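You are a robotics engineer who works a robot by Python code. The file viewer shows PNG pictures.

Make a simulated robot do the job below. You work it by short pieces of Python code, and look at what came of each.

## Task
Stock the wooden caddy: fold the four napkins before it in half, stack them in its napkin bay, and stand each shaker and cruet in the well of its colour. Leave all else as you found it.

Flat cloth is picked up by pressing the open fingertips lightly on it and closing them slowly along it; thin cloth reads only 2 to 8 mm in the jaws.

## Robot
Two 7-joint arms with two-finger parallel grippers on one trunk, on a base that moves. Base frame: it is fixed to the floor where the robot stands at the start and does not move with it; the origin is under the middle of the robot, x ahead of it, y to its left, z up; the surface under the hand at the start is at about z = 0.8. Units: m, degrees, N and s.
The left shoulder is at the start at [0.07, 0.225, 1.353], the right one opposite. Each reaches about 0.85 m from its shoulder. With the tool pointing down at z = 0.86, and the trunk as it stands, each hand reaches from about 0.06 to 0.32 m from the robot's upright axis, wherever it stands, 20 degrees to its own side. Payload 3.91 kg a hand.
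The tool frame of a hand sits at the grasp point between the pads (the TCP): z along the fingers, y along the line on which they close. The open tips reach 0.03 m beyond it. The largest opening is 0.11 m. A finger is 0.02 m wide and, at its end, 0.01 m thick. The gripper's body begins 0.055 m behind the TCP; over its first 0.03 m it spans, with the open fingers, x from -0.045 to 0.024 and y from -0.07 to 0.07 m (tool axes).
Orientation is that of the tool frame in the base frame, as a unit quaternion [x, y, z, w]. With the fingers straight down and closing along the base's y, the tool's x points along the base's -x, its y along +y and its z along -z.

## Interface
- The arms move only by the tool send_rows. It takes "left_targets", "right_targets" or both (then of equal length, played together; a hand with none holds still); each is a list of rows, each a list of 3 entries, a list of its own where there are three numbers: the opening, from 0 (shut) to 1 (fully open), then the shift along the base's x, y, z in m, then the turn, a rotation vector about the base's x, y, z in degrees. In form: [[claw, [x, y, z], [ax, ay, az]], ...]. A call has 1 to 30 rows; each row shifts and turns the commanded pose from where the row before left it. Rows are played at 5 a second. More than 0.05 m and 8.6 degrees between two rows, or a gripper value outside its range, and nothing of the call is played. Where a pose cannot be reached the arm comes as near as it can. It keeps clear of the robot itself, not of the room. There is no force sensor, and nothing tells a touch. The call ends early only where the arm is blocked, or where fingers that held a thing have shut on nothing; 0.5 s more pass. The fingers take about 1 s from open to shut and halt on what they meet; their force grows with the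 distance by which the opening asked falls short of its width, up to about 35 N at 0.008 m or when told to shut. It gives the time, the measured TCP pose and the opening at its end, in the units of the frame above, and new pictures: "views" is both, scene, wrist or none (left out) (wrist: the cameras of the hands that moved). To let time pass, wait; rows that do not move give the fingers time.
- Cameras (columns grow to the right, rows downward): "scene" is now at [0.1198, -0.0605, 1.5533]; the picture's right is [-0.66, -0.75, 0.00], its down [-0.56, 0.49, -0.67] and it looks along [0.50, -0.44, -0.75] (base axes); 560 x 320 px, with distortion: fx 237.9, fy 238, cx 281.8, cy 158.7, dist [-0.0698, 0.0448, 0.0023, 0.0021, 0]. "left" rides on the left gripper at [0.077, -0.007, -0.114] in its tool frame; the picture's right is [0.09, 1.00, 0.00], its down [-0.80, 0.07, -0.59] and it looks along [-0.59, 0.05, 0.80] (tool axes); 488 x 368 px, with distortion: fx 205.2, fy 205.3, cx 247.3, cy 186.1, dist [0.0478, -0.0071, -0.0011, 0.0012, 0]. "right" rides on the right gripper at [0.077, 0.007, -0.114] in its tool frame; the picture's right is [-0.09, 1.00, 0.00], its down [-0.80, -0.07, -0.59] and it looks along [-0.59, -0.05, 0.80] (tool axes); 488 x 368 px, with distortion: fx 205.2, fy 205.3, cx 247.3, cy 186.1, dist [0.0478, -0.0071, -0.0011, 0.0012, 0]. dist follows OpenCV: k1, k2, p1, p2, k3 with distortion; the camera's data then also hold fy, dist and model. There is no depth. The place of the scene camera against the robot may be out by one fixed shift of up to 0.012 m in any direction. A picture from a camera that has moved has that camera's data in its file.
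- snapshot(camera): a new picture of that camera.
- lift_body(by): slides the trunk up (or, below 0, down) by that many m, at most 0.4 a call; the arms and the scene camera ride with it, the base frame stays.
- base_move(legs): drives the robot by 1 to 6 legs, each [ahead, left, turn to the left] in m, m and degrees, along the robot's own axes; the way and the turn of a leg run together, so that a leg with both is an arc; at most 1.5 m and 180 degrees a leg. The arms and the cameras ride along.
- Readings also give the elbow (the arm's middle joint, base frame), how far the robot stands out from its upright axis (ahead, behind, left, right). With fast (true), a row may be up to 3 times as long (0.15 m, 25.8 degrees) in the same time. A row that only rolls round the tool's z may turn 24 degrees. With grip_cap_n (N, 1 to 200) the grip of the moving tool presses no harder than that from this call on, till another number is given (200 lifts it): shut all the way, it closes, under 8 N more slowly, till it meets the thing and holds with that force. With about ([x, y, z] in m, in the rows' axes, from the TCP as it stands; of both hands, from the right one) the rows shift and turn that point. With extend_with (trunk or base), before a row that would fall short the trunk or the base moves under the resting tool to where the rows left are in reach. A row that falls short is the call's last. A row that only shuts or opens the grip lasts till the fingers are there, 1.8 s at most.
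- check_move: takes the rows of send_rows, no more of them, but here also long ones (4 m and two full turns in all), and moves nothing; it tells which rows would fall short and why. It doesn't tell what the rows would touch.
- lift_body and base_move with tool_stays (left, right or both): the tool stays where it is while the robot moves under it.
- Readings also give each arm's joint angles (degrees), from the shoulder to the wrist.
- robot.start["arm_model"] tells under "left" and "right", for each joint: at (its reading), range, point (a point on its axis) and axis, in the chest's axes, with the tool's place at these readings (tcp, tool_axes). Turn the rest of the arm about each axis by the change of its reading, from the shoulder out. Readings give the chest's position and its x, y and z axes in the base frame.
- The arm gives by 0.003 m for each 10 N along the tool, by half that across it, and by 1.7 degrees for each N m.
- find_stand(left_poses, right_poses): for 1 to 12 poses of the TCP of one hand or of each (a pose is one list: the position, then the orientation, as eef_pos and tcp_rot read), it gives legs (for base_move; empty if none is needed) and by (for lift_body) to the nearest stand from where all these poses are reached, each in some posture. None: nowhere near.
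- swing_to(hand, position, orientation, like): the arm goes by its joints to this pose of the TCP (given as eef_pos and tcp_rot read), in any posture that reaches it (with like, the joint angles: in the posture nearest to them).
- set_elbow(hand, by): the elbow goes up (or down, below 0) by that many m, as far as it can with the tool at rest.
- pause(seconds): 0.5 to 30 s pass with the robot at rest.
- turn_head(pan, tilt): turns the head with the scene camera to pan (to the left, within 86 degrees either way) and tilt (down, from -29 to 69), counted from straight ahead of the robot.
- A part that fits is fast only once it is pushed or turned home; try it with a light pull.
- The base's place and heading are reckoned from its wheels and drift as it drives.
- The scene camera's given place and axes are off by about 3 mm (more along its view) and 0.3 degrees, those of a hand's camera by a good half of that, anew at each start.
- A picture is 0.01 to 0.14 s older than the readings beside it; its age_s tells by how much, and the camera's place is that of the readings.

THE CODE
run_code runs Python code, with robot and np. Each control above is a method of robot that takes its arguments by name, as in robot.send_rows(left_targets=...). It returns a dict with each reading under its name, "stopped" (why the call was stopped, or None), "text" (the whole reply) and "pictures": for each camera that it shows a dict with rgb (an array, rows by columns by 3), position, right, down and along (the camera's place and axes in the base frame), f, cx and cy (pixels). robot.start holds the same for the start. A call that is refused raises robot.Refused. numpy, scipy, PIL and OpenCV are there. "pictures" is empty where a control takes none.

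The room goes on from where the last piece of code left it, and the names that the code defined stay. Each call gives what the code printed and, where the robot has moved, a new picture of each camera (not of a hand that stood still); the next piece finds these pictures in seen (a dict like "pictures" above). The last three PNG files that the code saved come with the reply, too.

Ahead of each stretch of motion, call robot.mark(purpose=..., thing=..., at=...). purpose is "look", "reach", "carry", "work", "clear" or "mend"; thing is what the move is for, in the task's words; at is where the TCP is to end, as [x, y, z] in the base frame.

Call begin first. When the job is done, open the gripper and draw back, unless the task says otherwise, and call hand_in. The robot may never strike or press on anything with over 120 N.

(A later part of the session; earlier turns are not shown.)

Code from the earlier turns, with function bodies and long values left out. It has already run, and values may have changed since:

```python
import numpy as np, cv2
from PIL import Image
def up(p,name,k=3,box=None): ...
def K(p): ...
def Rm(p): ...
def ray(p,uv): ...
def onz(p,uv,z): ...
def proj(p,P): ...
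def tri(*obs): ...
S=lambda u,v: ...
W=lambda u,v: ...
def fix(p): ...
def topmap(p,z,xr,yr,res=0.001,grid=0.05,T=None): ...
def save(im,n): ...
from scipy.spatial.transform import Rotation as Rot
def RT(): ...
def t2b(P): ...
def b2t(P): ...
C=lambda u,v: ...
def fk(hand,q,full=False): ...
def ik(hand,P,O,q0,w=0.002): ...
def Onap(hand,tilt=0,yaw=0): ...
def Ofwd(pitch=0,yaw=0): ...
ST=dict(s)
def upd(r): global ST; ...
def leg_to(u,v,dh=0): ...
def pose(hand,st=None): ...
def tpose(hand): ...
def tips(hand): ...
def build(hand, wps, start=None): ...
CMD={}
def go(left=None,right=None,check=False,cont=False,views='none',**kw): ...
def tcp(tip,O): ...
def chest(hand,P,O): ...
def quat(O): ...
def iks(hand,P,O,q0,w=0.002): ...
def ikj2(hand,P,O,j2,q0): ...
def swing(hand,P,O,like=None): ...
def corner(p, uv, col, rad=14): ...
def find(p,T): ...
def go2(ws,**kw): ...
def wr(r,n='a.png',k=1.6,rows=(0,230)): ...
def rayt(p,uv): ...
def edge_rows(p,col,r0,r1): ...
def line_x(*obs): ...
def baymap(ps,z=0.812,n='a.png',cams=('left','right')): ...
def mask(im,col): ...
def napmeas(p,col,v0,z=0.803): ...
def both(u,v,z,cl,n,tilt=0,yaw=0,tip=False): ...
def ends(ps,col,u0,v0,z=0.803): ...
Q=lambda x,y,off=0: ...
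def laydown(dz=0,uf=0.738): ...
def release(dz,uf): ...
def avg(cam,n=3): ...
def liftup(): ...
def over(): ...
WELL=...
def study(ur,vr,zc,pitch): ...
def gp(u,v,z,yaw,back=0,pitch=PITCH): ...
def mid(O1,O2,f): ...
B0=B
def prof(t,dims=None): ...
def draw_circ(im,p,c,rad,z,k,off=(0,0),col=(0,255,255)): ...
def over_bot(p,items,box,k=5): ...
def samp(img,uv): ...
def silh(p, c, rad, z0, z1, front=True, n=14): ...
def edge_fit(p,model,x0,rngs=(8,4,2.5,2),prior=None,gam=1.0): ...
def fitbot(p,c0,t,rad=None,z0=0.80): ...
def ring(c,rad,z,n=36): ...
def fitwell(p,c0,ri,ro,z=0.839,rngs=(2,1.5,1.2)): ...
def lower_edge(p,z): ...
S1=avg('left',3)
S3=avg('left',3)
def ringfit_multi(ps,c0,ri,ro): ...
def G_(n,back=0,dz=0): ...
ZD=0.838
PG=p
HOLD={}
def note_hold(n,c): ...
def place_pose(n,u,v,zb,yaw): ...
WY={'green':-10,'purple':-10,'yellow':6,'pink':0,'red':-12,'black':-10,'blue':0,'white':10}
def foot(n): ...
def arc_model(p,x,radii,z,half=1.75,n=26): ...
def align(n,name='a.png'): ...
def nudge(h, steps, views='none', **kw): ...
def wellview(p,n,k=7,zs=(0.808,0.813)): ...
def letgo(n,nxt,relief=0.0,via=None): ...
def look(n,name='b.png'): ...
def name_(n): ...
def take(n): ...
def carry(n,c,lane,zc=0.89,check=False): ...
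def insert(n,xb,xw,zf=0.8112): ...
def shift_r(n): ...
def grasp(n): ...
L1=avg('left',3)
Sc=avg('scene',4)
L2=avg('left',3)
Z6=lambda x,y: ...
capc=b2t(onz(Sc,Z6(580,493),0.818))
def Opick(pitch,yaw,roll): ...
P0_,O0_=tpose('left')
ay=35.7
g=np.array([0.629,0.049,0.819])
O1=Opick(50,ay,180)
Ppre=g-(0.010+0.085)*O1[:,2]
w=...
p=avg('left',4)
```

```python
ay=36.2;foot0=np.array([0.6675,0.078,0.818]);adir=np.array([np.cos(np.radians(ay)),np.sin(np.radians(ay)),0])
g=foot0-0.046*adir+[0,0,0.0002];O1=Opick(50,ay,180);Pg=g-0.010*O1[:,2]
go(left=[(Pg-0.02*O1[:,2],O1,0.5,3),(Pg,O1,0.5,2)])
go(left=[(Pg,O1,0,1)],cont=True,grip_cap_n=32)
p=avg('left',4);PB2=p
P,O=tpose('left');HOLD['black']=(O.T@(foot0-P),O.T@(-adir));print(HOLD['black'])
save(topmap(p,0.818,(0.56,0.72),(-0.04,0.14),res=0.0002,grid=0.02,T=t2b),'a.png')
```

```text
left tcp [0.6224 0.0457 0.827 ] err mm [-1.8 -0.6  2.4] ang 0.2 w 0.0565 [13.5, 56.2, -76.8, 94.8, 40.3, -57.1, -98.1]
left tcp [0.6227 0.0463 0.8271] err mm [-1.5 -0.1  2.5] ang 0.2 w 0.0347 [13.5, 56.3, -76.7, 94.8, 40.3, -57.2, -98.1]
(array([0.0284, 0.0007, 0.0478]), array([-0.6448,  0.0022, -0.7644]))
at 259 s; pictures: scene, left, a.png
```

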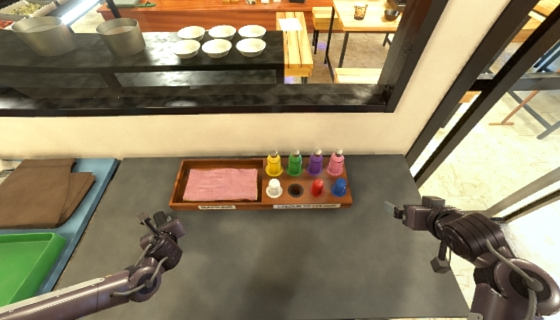

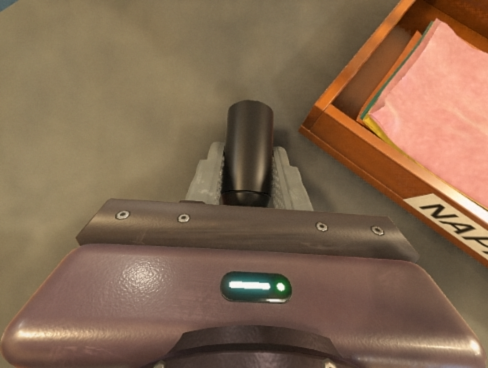

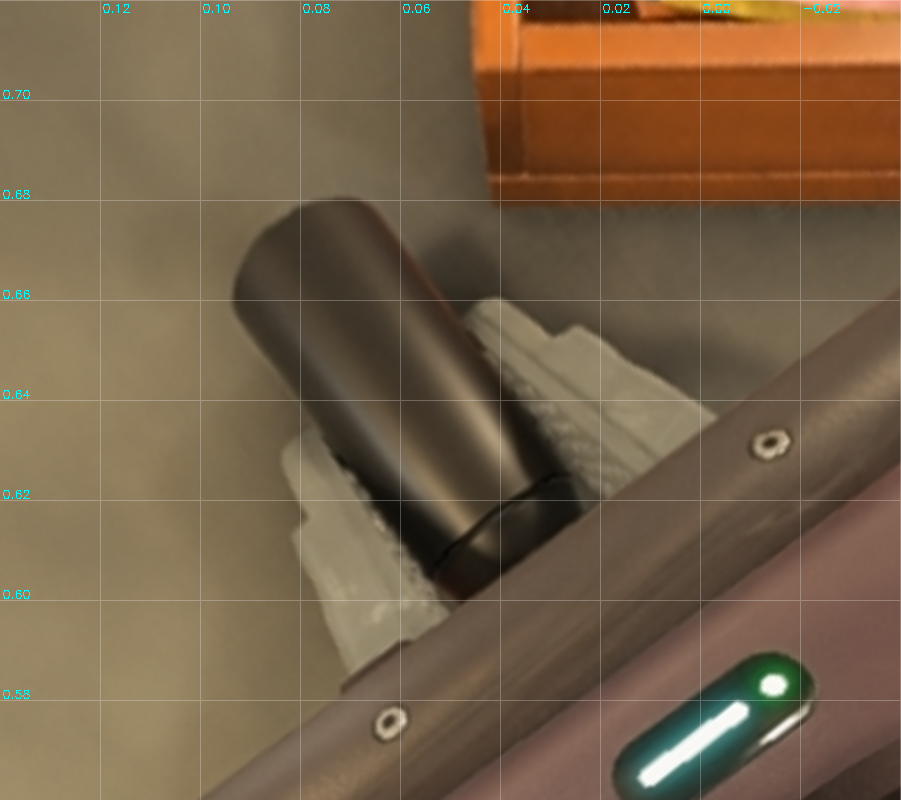

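```python
n='black';wu,wv=WELL[n];WY[n]=-10
Pe,Oe=place_pose(n,0.68,-0.30,0.878,-6)
P1=Pg+[-0.004,-0.002,0.095]
w=[(Pg+[0,0,0.02],O1,0,2),(P1,Opick(48,33,170),0,3)]
for f in (0.25,0.5,0.75):
    w.append((P1+(Pe-P1)*f+[-0.012*np.sin(np.pi*f),0,0.012*np.sin(np.pi*f)],Opick(48-8*f,33-39*f,170*(1-f)),0,6))
w.append((Pe,Oe,0,6))
rows,_,_=build('left',w,CMD['left']);print(max(np.linalg.norm(x[2]) for x in rows),max(np.linalg.norm(x[1]) for x in rows),len(rows))
w2=[(*place_pose(n,0.685,wv+0.02,0.876,-9),0,2),(*place_pose(n,0.712,wv,0.868,-10),0,2),(*place_pose(n,wu,wv,ZD+0.022,-10),0,2),(*place_pose(n,wu,wv,ZD+0.008,-10),0,2)]
rr=go(left=w,cont=True,check=True)
```

```text
6.0954079931404666 0.025044405008349098 29
every row is in reach
at 259 s; pictures: scene
```

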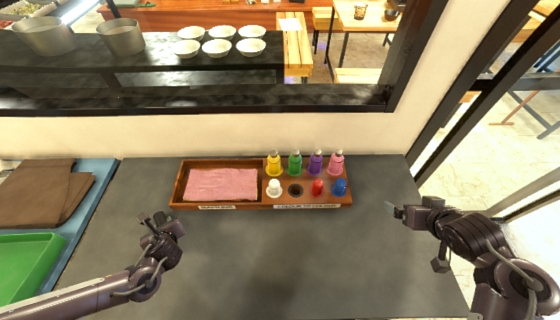

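```python
robot.mark(purpose='mend',thing='black shaker',at=t2b(place_pose(n,wu,wv,0.812,-10)[0]).tolist())
r=go(left=w,cont=True)
if not r['stopped'] and ST['left_width']>0.032:
    p=avg('left',4);f,ax=foot(n);PB3=p
    def bm(x):
        P,N=silh(p,x[:2],x[2],f[2],f[2]+0.04);dz=P[:,2]-f[2];P[:,1]+=dz*x[3]*10;return P,N
    xb,eb=edge_fit(p,bm,[f[0],f[1],0.018,0],rngs=(5,3,2,1.5));print(f,ax,xb,eb)
    box=(180,50,320,215);k=6
    im=cv2.resize(p['rgb'][box[1]:box[3],box[0]:box[2]],None,fx=k,fy=k,interpolation=cv2.INTER_CUBIC);im=(np.clip(im/255*1.3,0,1)**0.7*255).astype(np.uint8);raw=im.copy()
    for dz in (0,0.0655): draw_circ(im,p,f,0.018,f[2]+dz,k,box[:2])
    save(np.hstack([raw[::-1,::-1],im[::-1,::-1]]),'a.png')
```

```text
left tcp [ 0.6713 -0.2996  0.9326] err mm [ 0.4  0.3 -0.3] ang 0.3 w 0.0347 [-3.5, 3.2, -44.5, 102.6, 46.1, -55.4, -9.6]
[ 0.6805 -0.2995  0.8777] [-0.0021 -0.0045  1.    ] [ 0.6839 -0.3006  0.0178 -0.0021] 0.26561465623454983
at 266 s; pictures: scene, left, a.png
```

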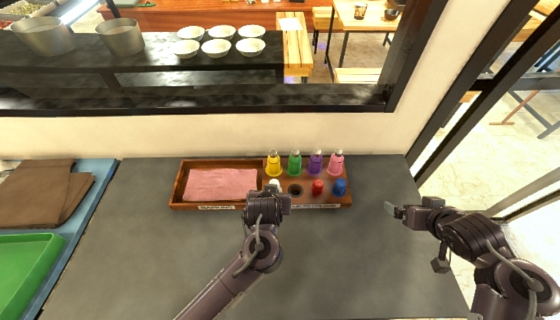

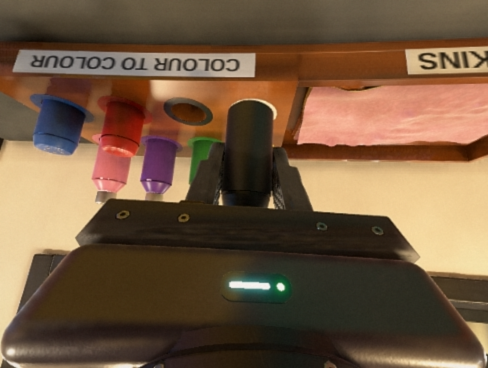

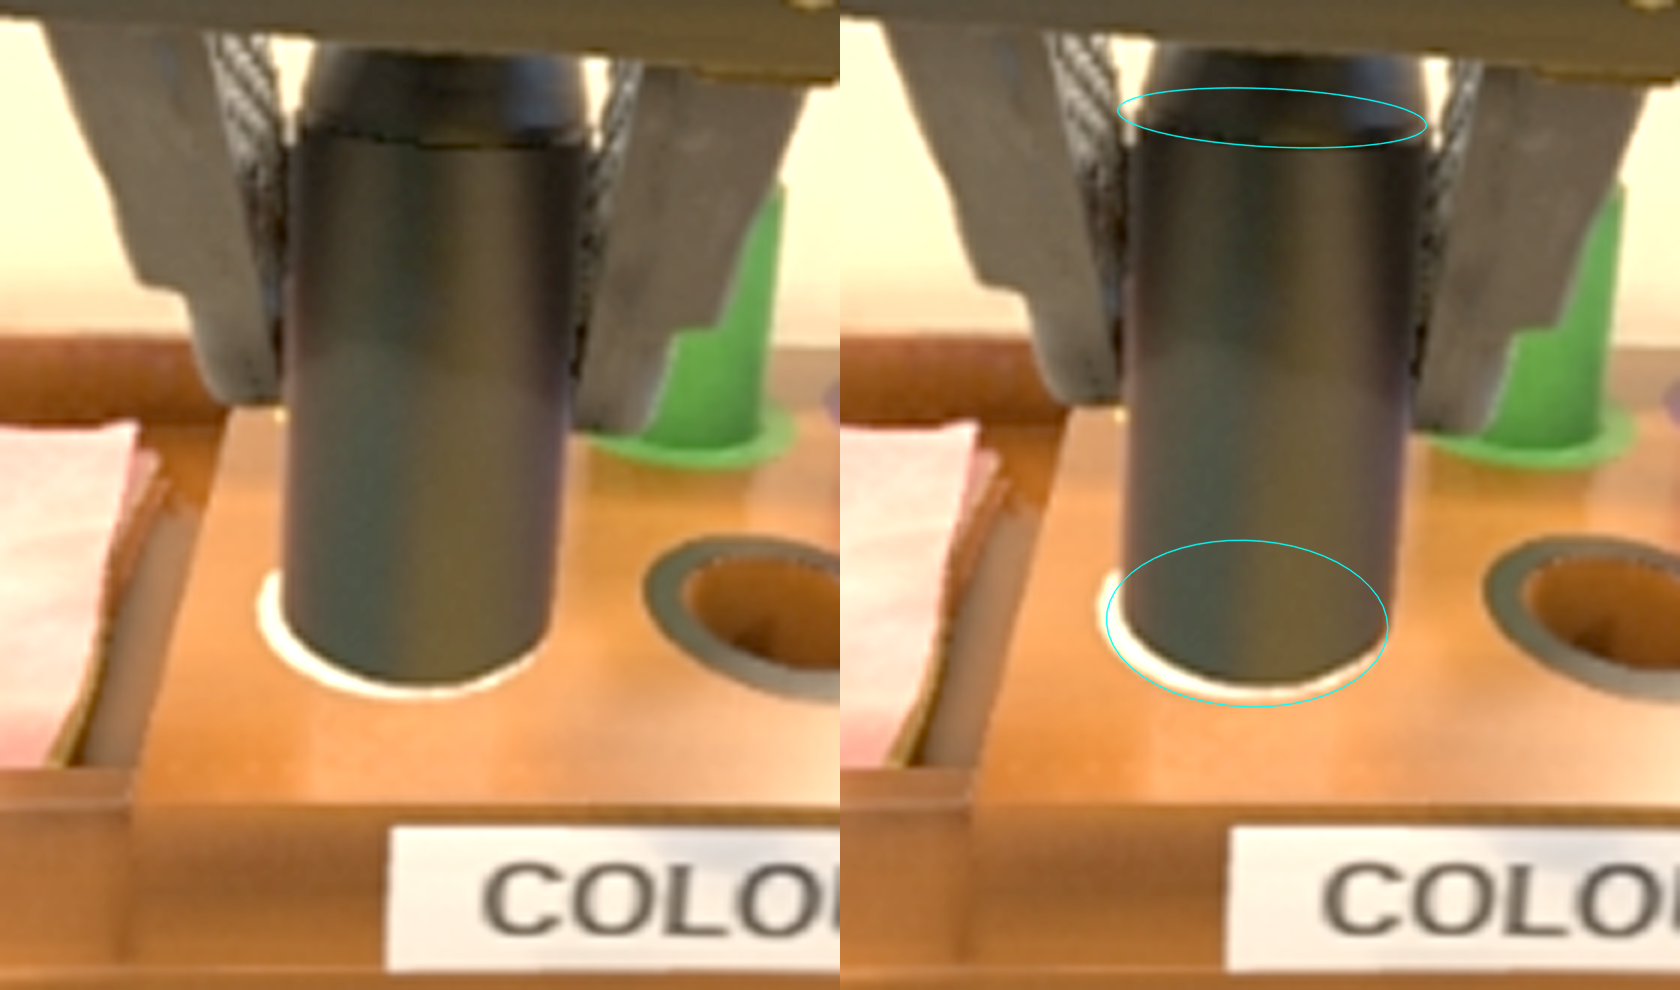

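```python
def groove_z(p,c,z0,z1):
    o=b2t(p['position']);a0=np.arctan2(o[1]-c[1],o[0]-c[0]);a=a0+np.linspace(-0.8,0.8,25);zs=np.arange(z0,z1,0.0001);g=[]
    for z in zs:
        P=np.stack([c[0]+0.018*np.cos(a),c[1]+0.018*np.sin(a),np.full(25,z)],1);g.append(samp(p['rgb'],proj(p,t2b(P))).mean())
    g=np.array(g);from scipy.ndimage import gaussian_filter1d as gf
    d=gf(g,3)-gf(g,20);return zs[np.argmin(d)],d.min()
print('standing black',groove_z(PG,(0.7339,0.2092),0.855,0.870),groove_z(B0['left'],(0.7335,0.2092),0.855,0.870))
print('standing red',groove_z(S1,(0.8066,0.1062),0.855,0.870),groove_z(S3,(0.8066,0.1062),0.855,0.870),groove_z(B0['left'],(0.8066,0.1062),0.855,0.87))
print('seated red',groove_z(PB3,(0.7467,-0.4469),0.865,0.885))
print('held',groove_z(PB3,(0.681,-0.3006),0.935,0.95))
for z in (0.8777,0.879,0.880,0.881):
    def bm(x):
        P,N=silh(p,x[:2],x[2],z,z+0.04);dz=P[:,2]-z;P[:,1]+=dz*x[3]*10;return P,N
    print(z,edge_fit(PB3,bm,[0.6839-(z-0.8777)*1.3,-0.3006,0.018,0],rngs=(3,2,1.5)))
```

```text
standing black (np.float64(0.8644999999999989), np.float64(-5.069692796189244)) (np.float64(0.864099999999999), np.float64(-2.6524683267367024))
standing red (np.float64(0.863699999999999), np.float64(-9.843166069532288)) (np.float64(0.8632999999999991), np.float64(-10.406536064416045)) (np.float64(0.8644999999999989), np.float64(-9.297953310668333))
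seated red (np.float64(0.8762999999999987), np.float64(-13.251987493530862))
held (np.float64(0.9433999999999991), np.float64(-4.495808621504853))
0.8777 (array([ 0.684 , -0.3006,  0.0178, -0.002 ]), 0.2698266495152908)
0.879 (array([ 0.682 , -0.3005,  0.0176, -0.0023]), 0.25923496348049063)
0.88 (array([ 0.6804, -0.3004,  0.0174, -0.0026]), 0.24750035659078853)
0.881 (array([ 0.6788, -0.3003,  0.0172, -0.0026]), 0.23868550447609854)
at 266 s; pictures: none, as the robot has not moved
```

```python
z=0.8792
xb,eb=edge_fit(PB3,lambda x:silh(PB3,x[:2],x[2],z,z+0.025),[0.6818,-0.3006,0.0178],rngs=(3,2,1.5));print(xb,eb)
P,O=tpose('left');HOLD['black']=(O.T@(np.array([xb[0]+0.018-xb[2],xb[1],z])-P),HOLD['black'][1]);print(HOLD['black'])
w2=[(*place_pose(n,0.685,wv+0.02,0.876,-9),0,3),(*place_pose(n,0.712,wv,0.868,-10),0,2),(*place_pose(n,wu,wv,ZD+0.022,-10),0,2),(*place_pose(n,wu,wv,ZD+0.007,-10),0,2)]
robot.mark(purpose='carry',thing='black shaker',at=t2b(place_pose(n,wu,wv,0.812,-10)[0]).tolist())
r=go(left=w2,cont=True)
xb,xw,p=align('black')
im=np.array(Image.open('a.png')).astype(float);save((np.clip(im/255*1.6,0,1)**0.6*255).astype(np.uint8),'a.png')
```

```text
[ 0.6814 -0.3007  0.0174] 0.142622593323322
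(array([ 0.0263, -0.0004,  0.0477]), array([-0.6448,  0.0022, -0.7644]))
left tcp [ 0.7358 -0.3724  0.8975] err mm [ 0.9 -0.  -0.9] ang 0.3 w 0.0347 [8.7, -6.8, -43.0, 79.3, 32.9, -50.7, 0.8]
foot model [ 0.746  -0.3744  0.844 ] axis [ 0.0049 -0.0026  1.    ] 
foot fit [ 0.7447 -0.3744  0.0172 -0.0009] 0.3 
well fit [ 0.7459 -0.3746  0.0188  0.027 ] 0.06 
well-foot mm [ 1.2  -0.16]
at 268 s; pictures: scene, left, a.png
```

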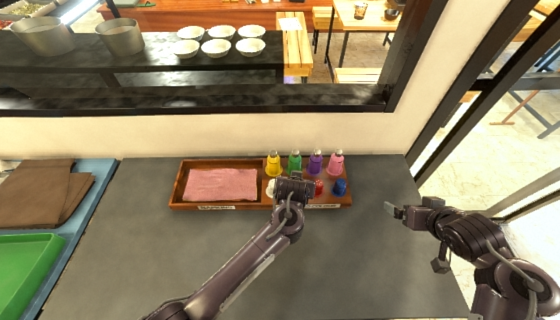

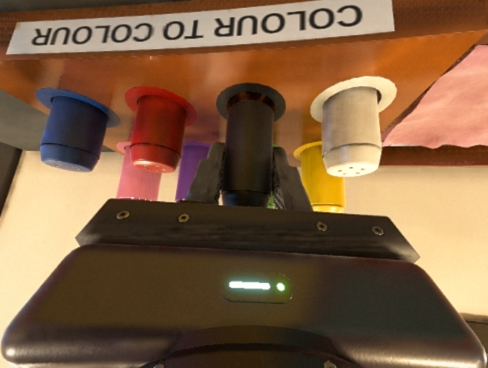

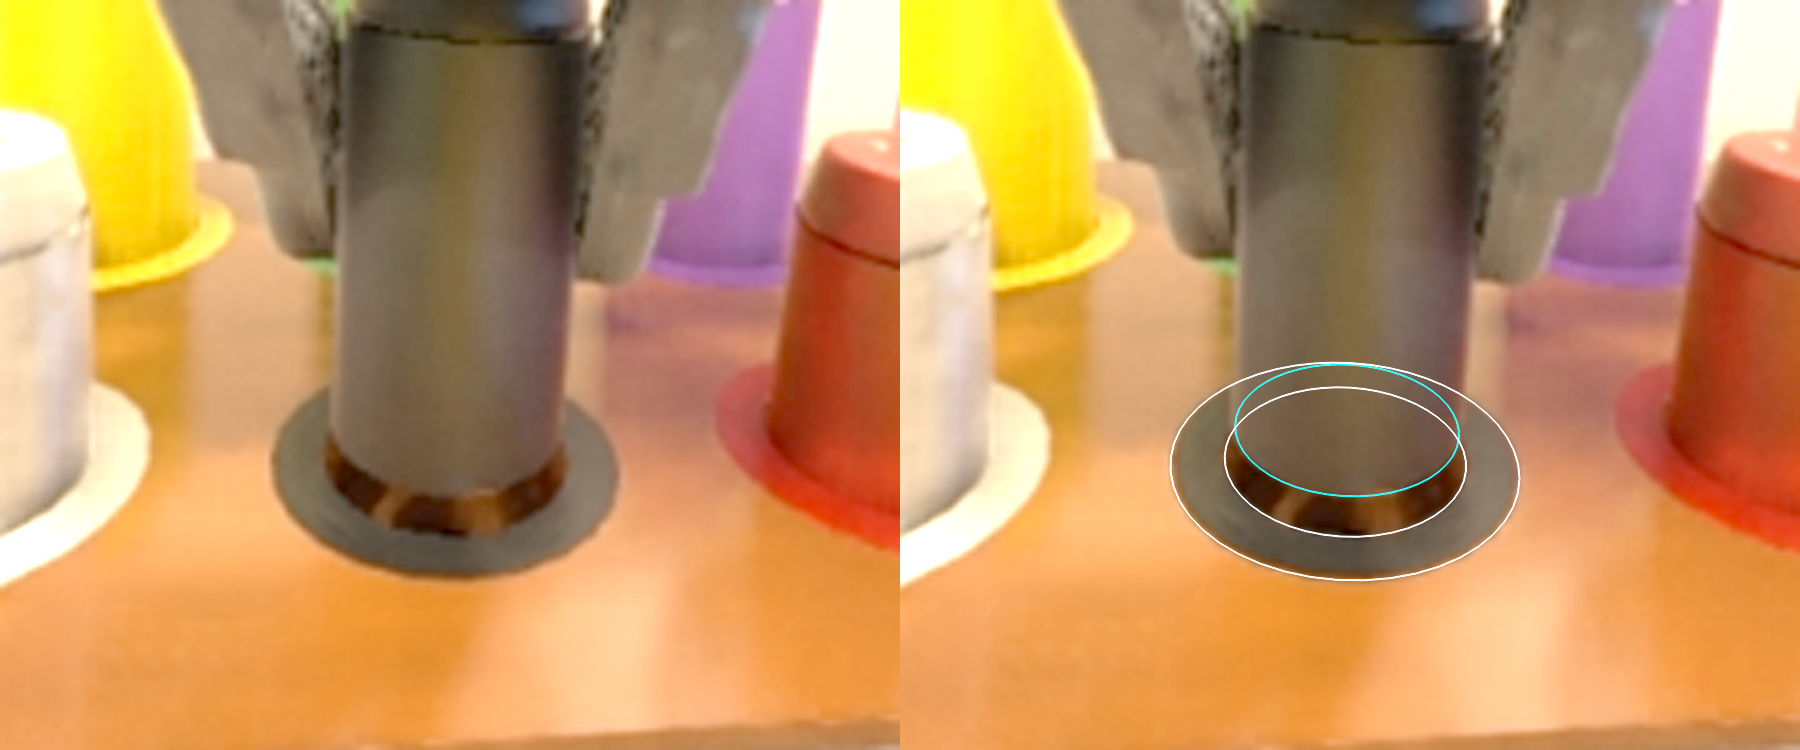

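```python
ok=insert('black',xb,xw,0.815);print(ok,foot('black'))
```

```text
left tcp [ 0.7353 -0.3729  0.8875] err mm [-0.  -0.5 -0.9] ang 0.4 w 0.0347 [8.5, -7.2, -42.6, 77.6, 32.0, -49.3, 1.5]
entry [ 0.7454 -0.3749  0.834 ] [-0.8819 -0.4594  0.0278]
left tcp [ 0.7351 -0.3728  0.8697] err mm [-0.2 -0.3  0.3] ang 0.4 w 0.0347 [9.8, -5.6, -44.1, 74.5, 29.0, -47.6, 7.0]
seat (array([ 0.7453, -0.3748,  0.8162]), array([ 0.0066, -0.0005,  1.    ])) [-1.043  -0.3043  1.2367]
False (array([ 0.7453, -0.3748,  0.8162]), array([ 0.0066, -0.0005,  1.    ]))
at 271 s; pictures: scene, left
```

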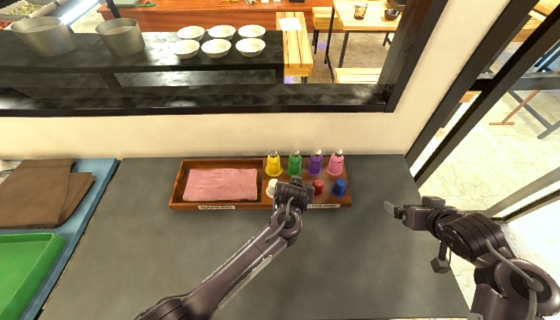

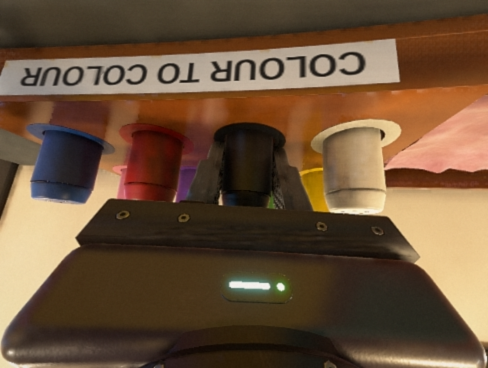

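```python
P,O=CMD['left'];P=b2t(P);O=RT().T@O;cl=(0.036+0.009)/0.11
robot.mark(purpose='clear',thing='black shaker',at=t2b(P-0.11*O[:,2]).tolist())
go(left=[(P+[0,0,0.001],O,cl,1),(P-0.02*O[:,2],O,cl,2),(P-0.11*O[:,2],O,cl,3)],cont=True)
F=avg('left',5);up(F['rgb'][0:220][::-1,::-1],'a.png',3)
for k,c in (('white',(0.7448,-0.3026)),('black',(0.7459,-0.3746)),('red',(0.7467,-0.4465)),('blue',(0.7472,-0.518))): print(k,groove_z(F,c,0.868,0.886))
def groove_c(p,c):
    o=b2t(p['position']);a0=np.arctan2(o[1]-c[1],o[0]-c[0]);a=a0+np.linspace(-0.8,0.8,25);zs=np.arange(0.892,0.912,0.0001)
    g=np.array([samp(p['rgb'],proj(p,t2b(np.stack([c[0]+0.022*np.cos(a),c[1]+0.022*np.sin(a),np.full(25,z)],1)))).mean() for z in zs])
    from scipy.ndimage import gaussian_filter1d as gf
    d=gf(g,3)-gf(g,20);return zs[np.argmin(d)],d.min()
for k,c in (('yellow',(0.8323,-0.3011)),('green',(0.8334,-0.3736)),('purple',(0.8342,-0.4458)),('pink',(0.835,-0.517))): print(k,groove_c(F,c))
```

```text
left tcp [ 0.6659 -0.3607  0.9526] err mm [ 0.5 -0.4 -0.9] ang 0.2 w 0.0447 [6.9, 3.7, -57.7, 99.0, 51.7, -61.7, -4.3]
white (np.float64(0.877299999999999), np.float64(-29.33011943821373))
black (np.float64(0.877099999999999), np.float64(-5.974050119626533))
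red (np.float64(0.8760999999999991), np.float64(-10.834591281214884))
blue (np.float64(0.877199999999999), np.float64(-9.614177525717139))
yellow (np.float64(0.901499999999999), np.float64(-6.292291530815177))
green (np.float64(0.901599999999999), np.float64(-17.942564240380776))
purple (np.float64(0.9006999999999991), np.float64(-1.0468758153057252))
pink (np.float64(0.901599999999999), np.float64(-15.480773625051043))
at 273 s; pictures: scene, left, a.png
```

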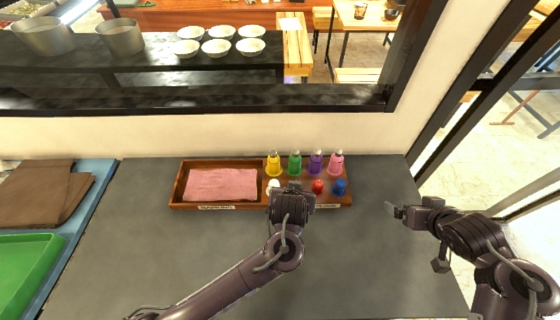

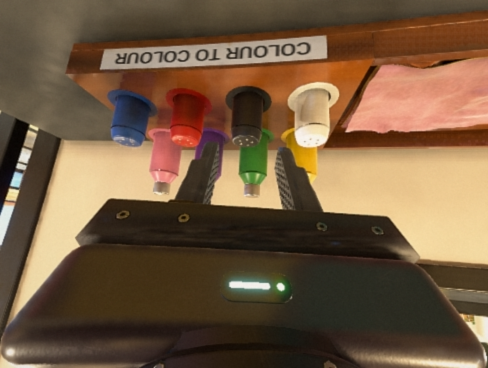

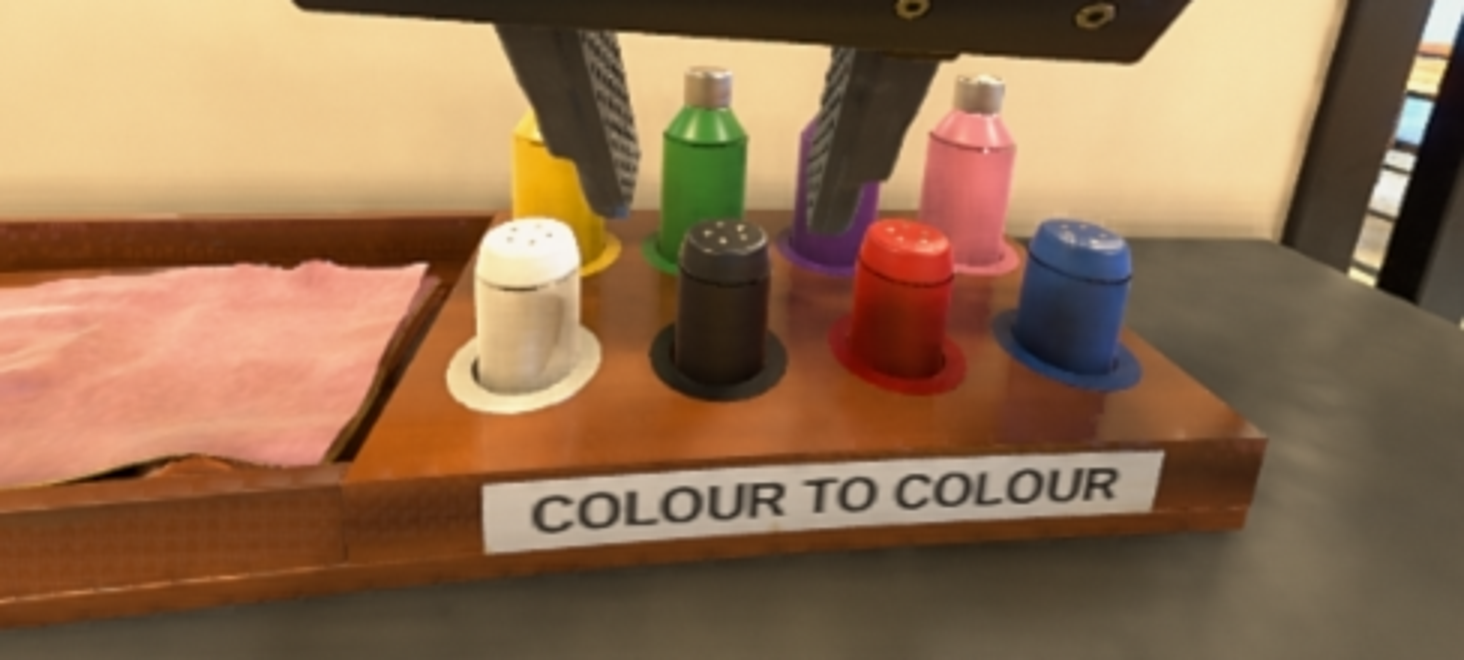

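```python
robot.mark(purpose='clear',thing='caddy',at=t2b([0.60,-0.08,0.99]).tolist())
go(left=[(np.array([0.63,-0.28,0.98]),Ofwd(38,-7),0.6,3),(np.array([0.60,-0.08,0.99]),Ofwd(35,0),1.0,6)],cont=True)
F=avg('left',5);up(F['rgb'][0:220][::-1,::-1],'a.png',3)
Sc=avg('scene',6);up(Sc,'b.png',6,(150,135,380,230))
print(ST['left_width'],ST['right_width'])
```

```text
left tcp [ 0.6001 -0.0805  0.9906] err mm [ 0.1 -0.5  0.6] ang 0.3 w 0.1096 [-30.9, -6.8, 5.2, 134.1, -4.8, -67.9, -4.1]
0.1096 0.1096
at 275 s; pictures: scene, left, a.png, b.png
```

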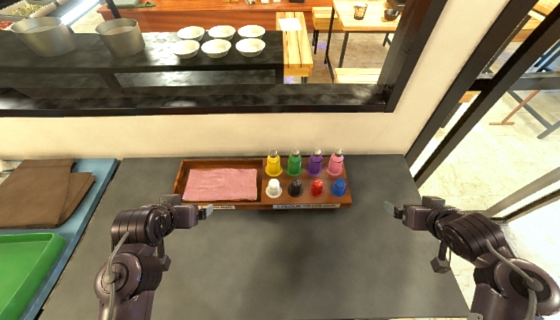

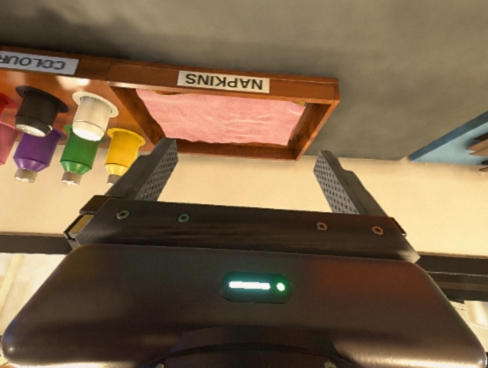

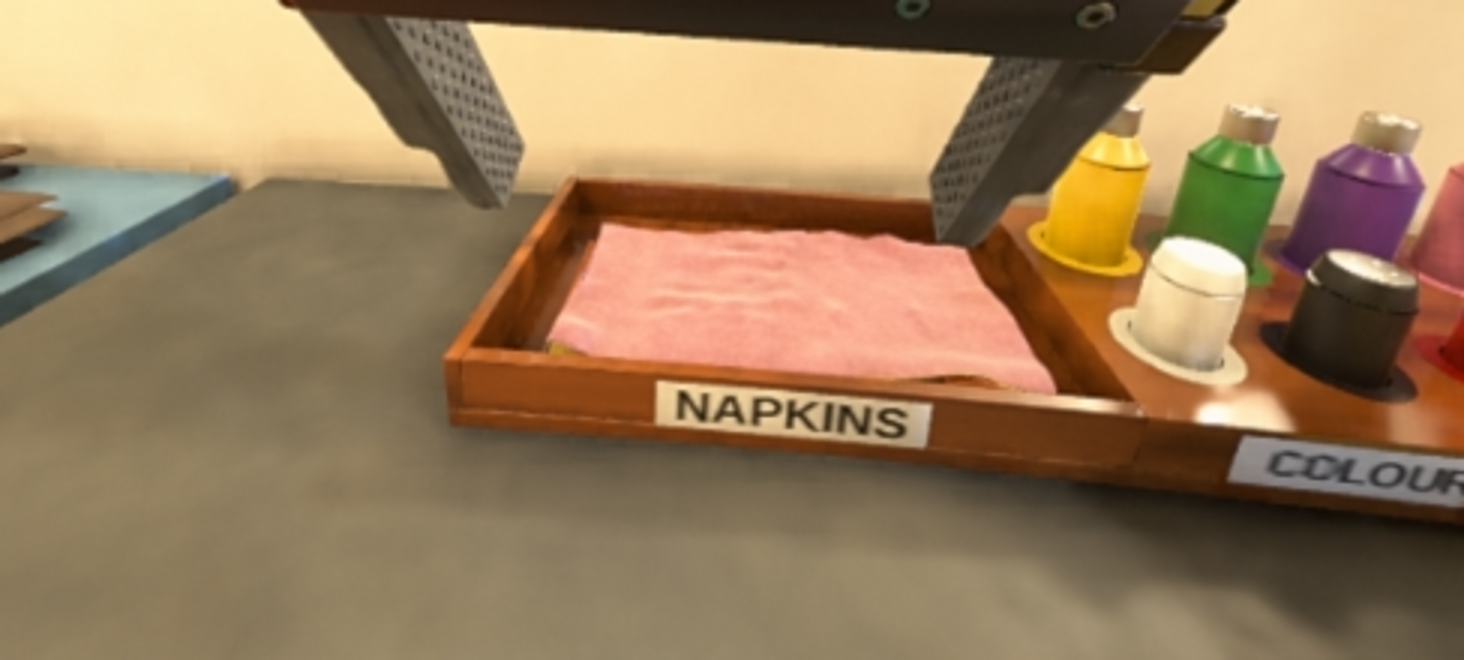

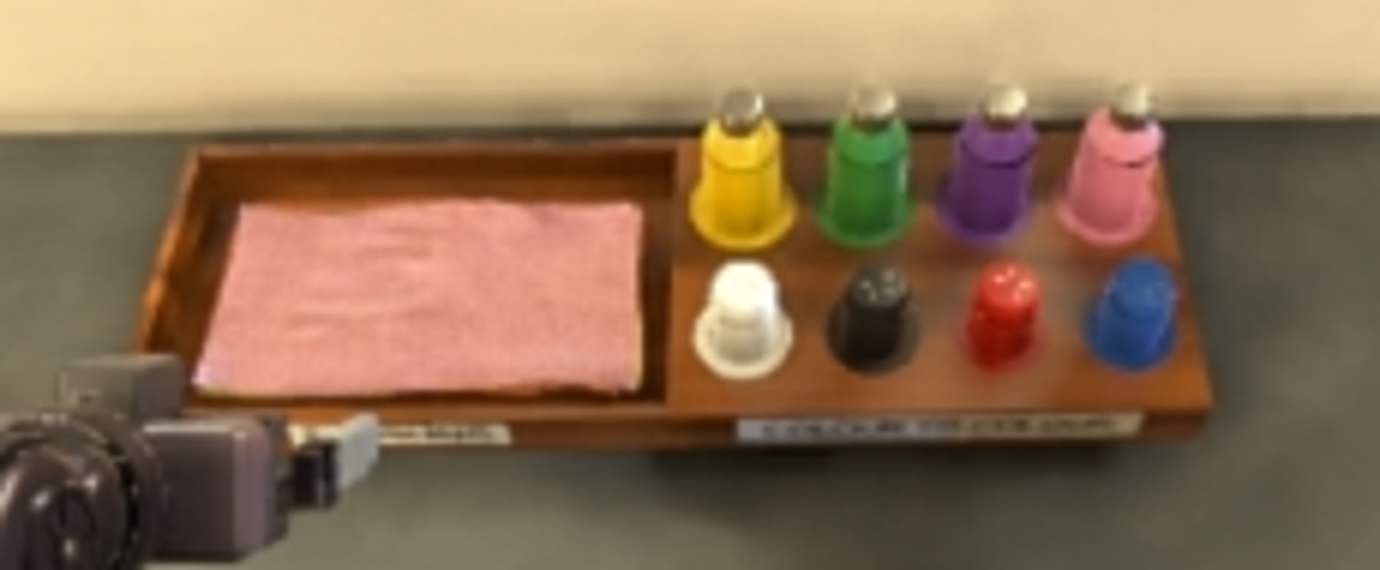

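Request:
hand_in()

```text
Handed in.
```

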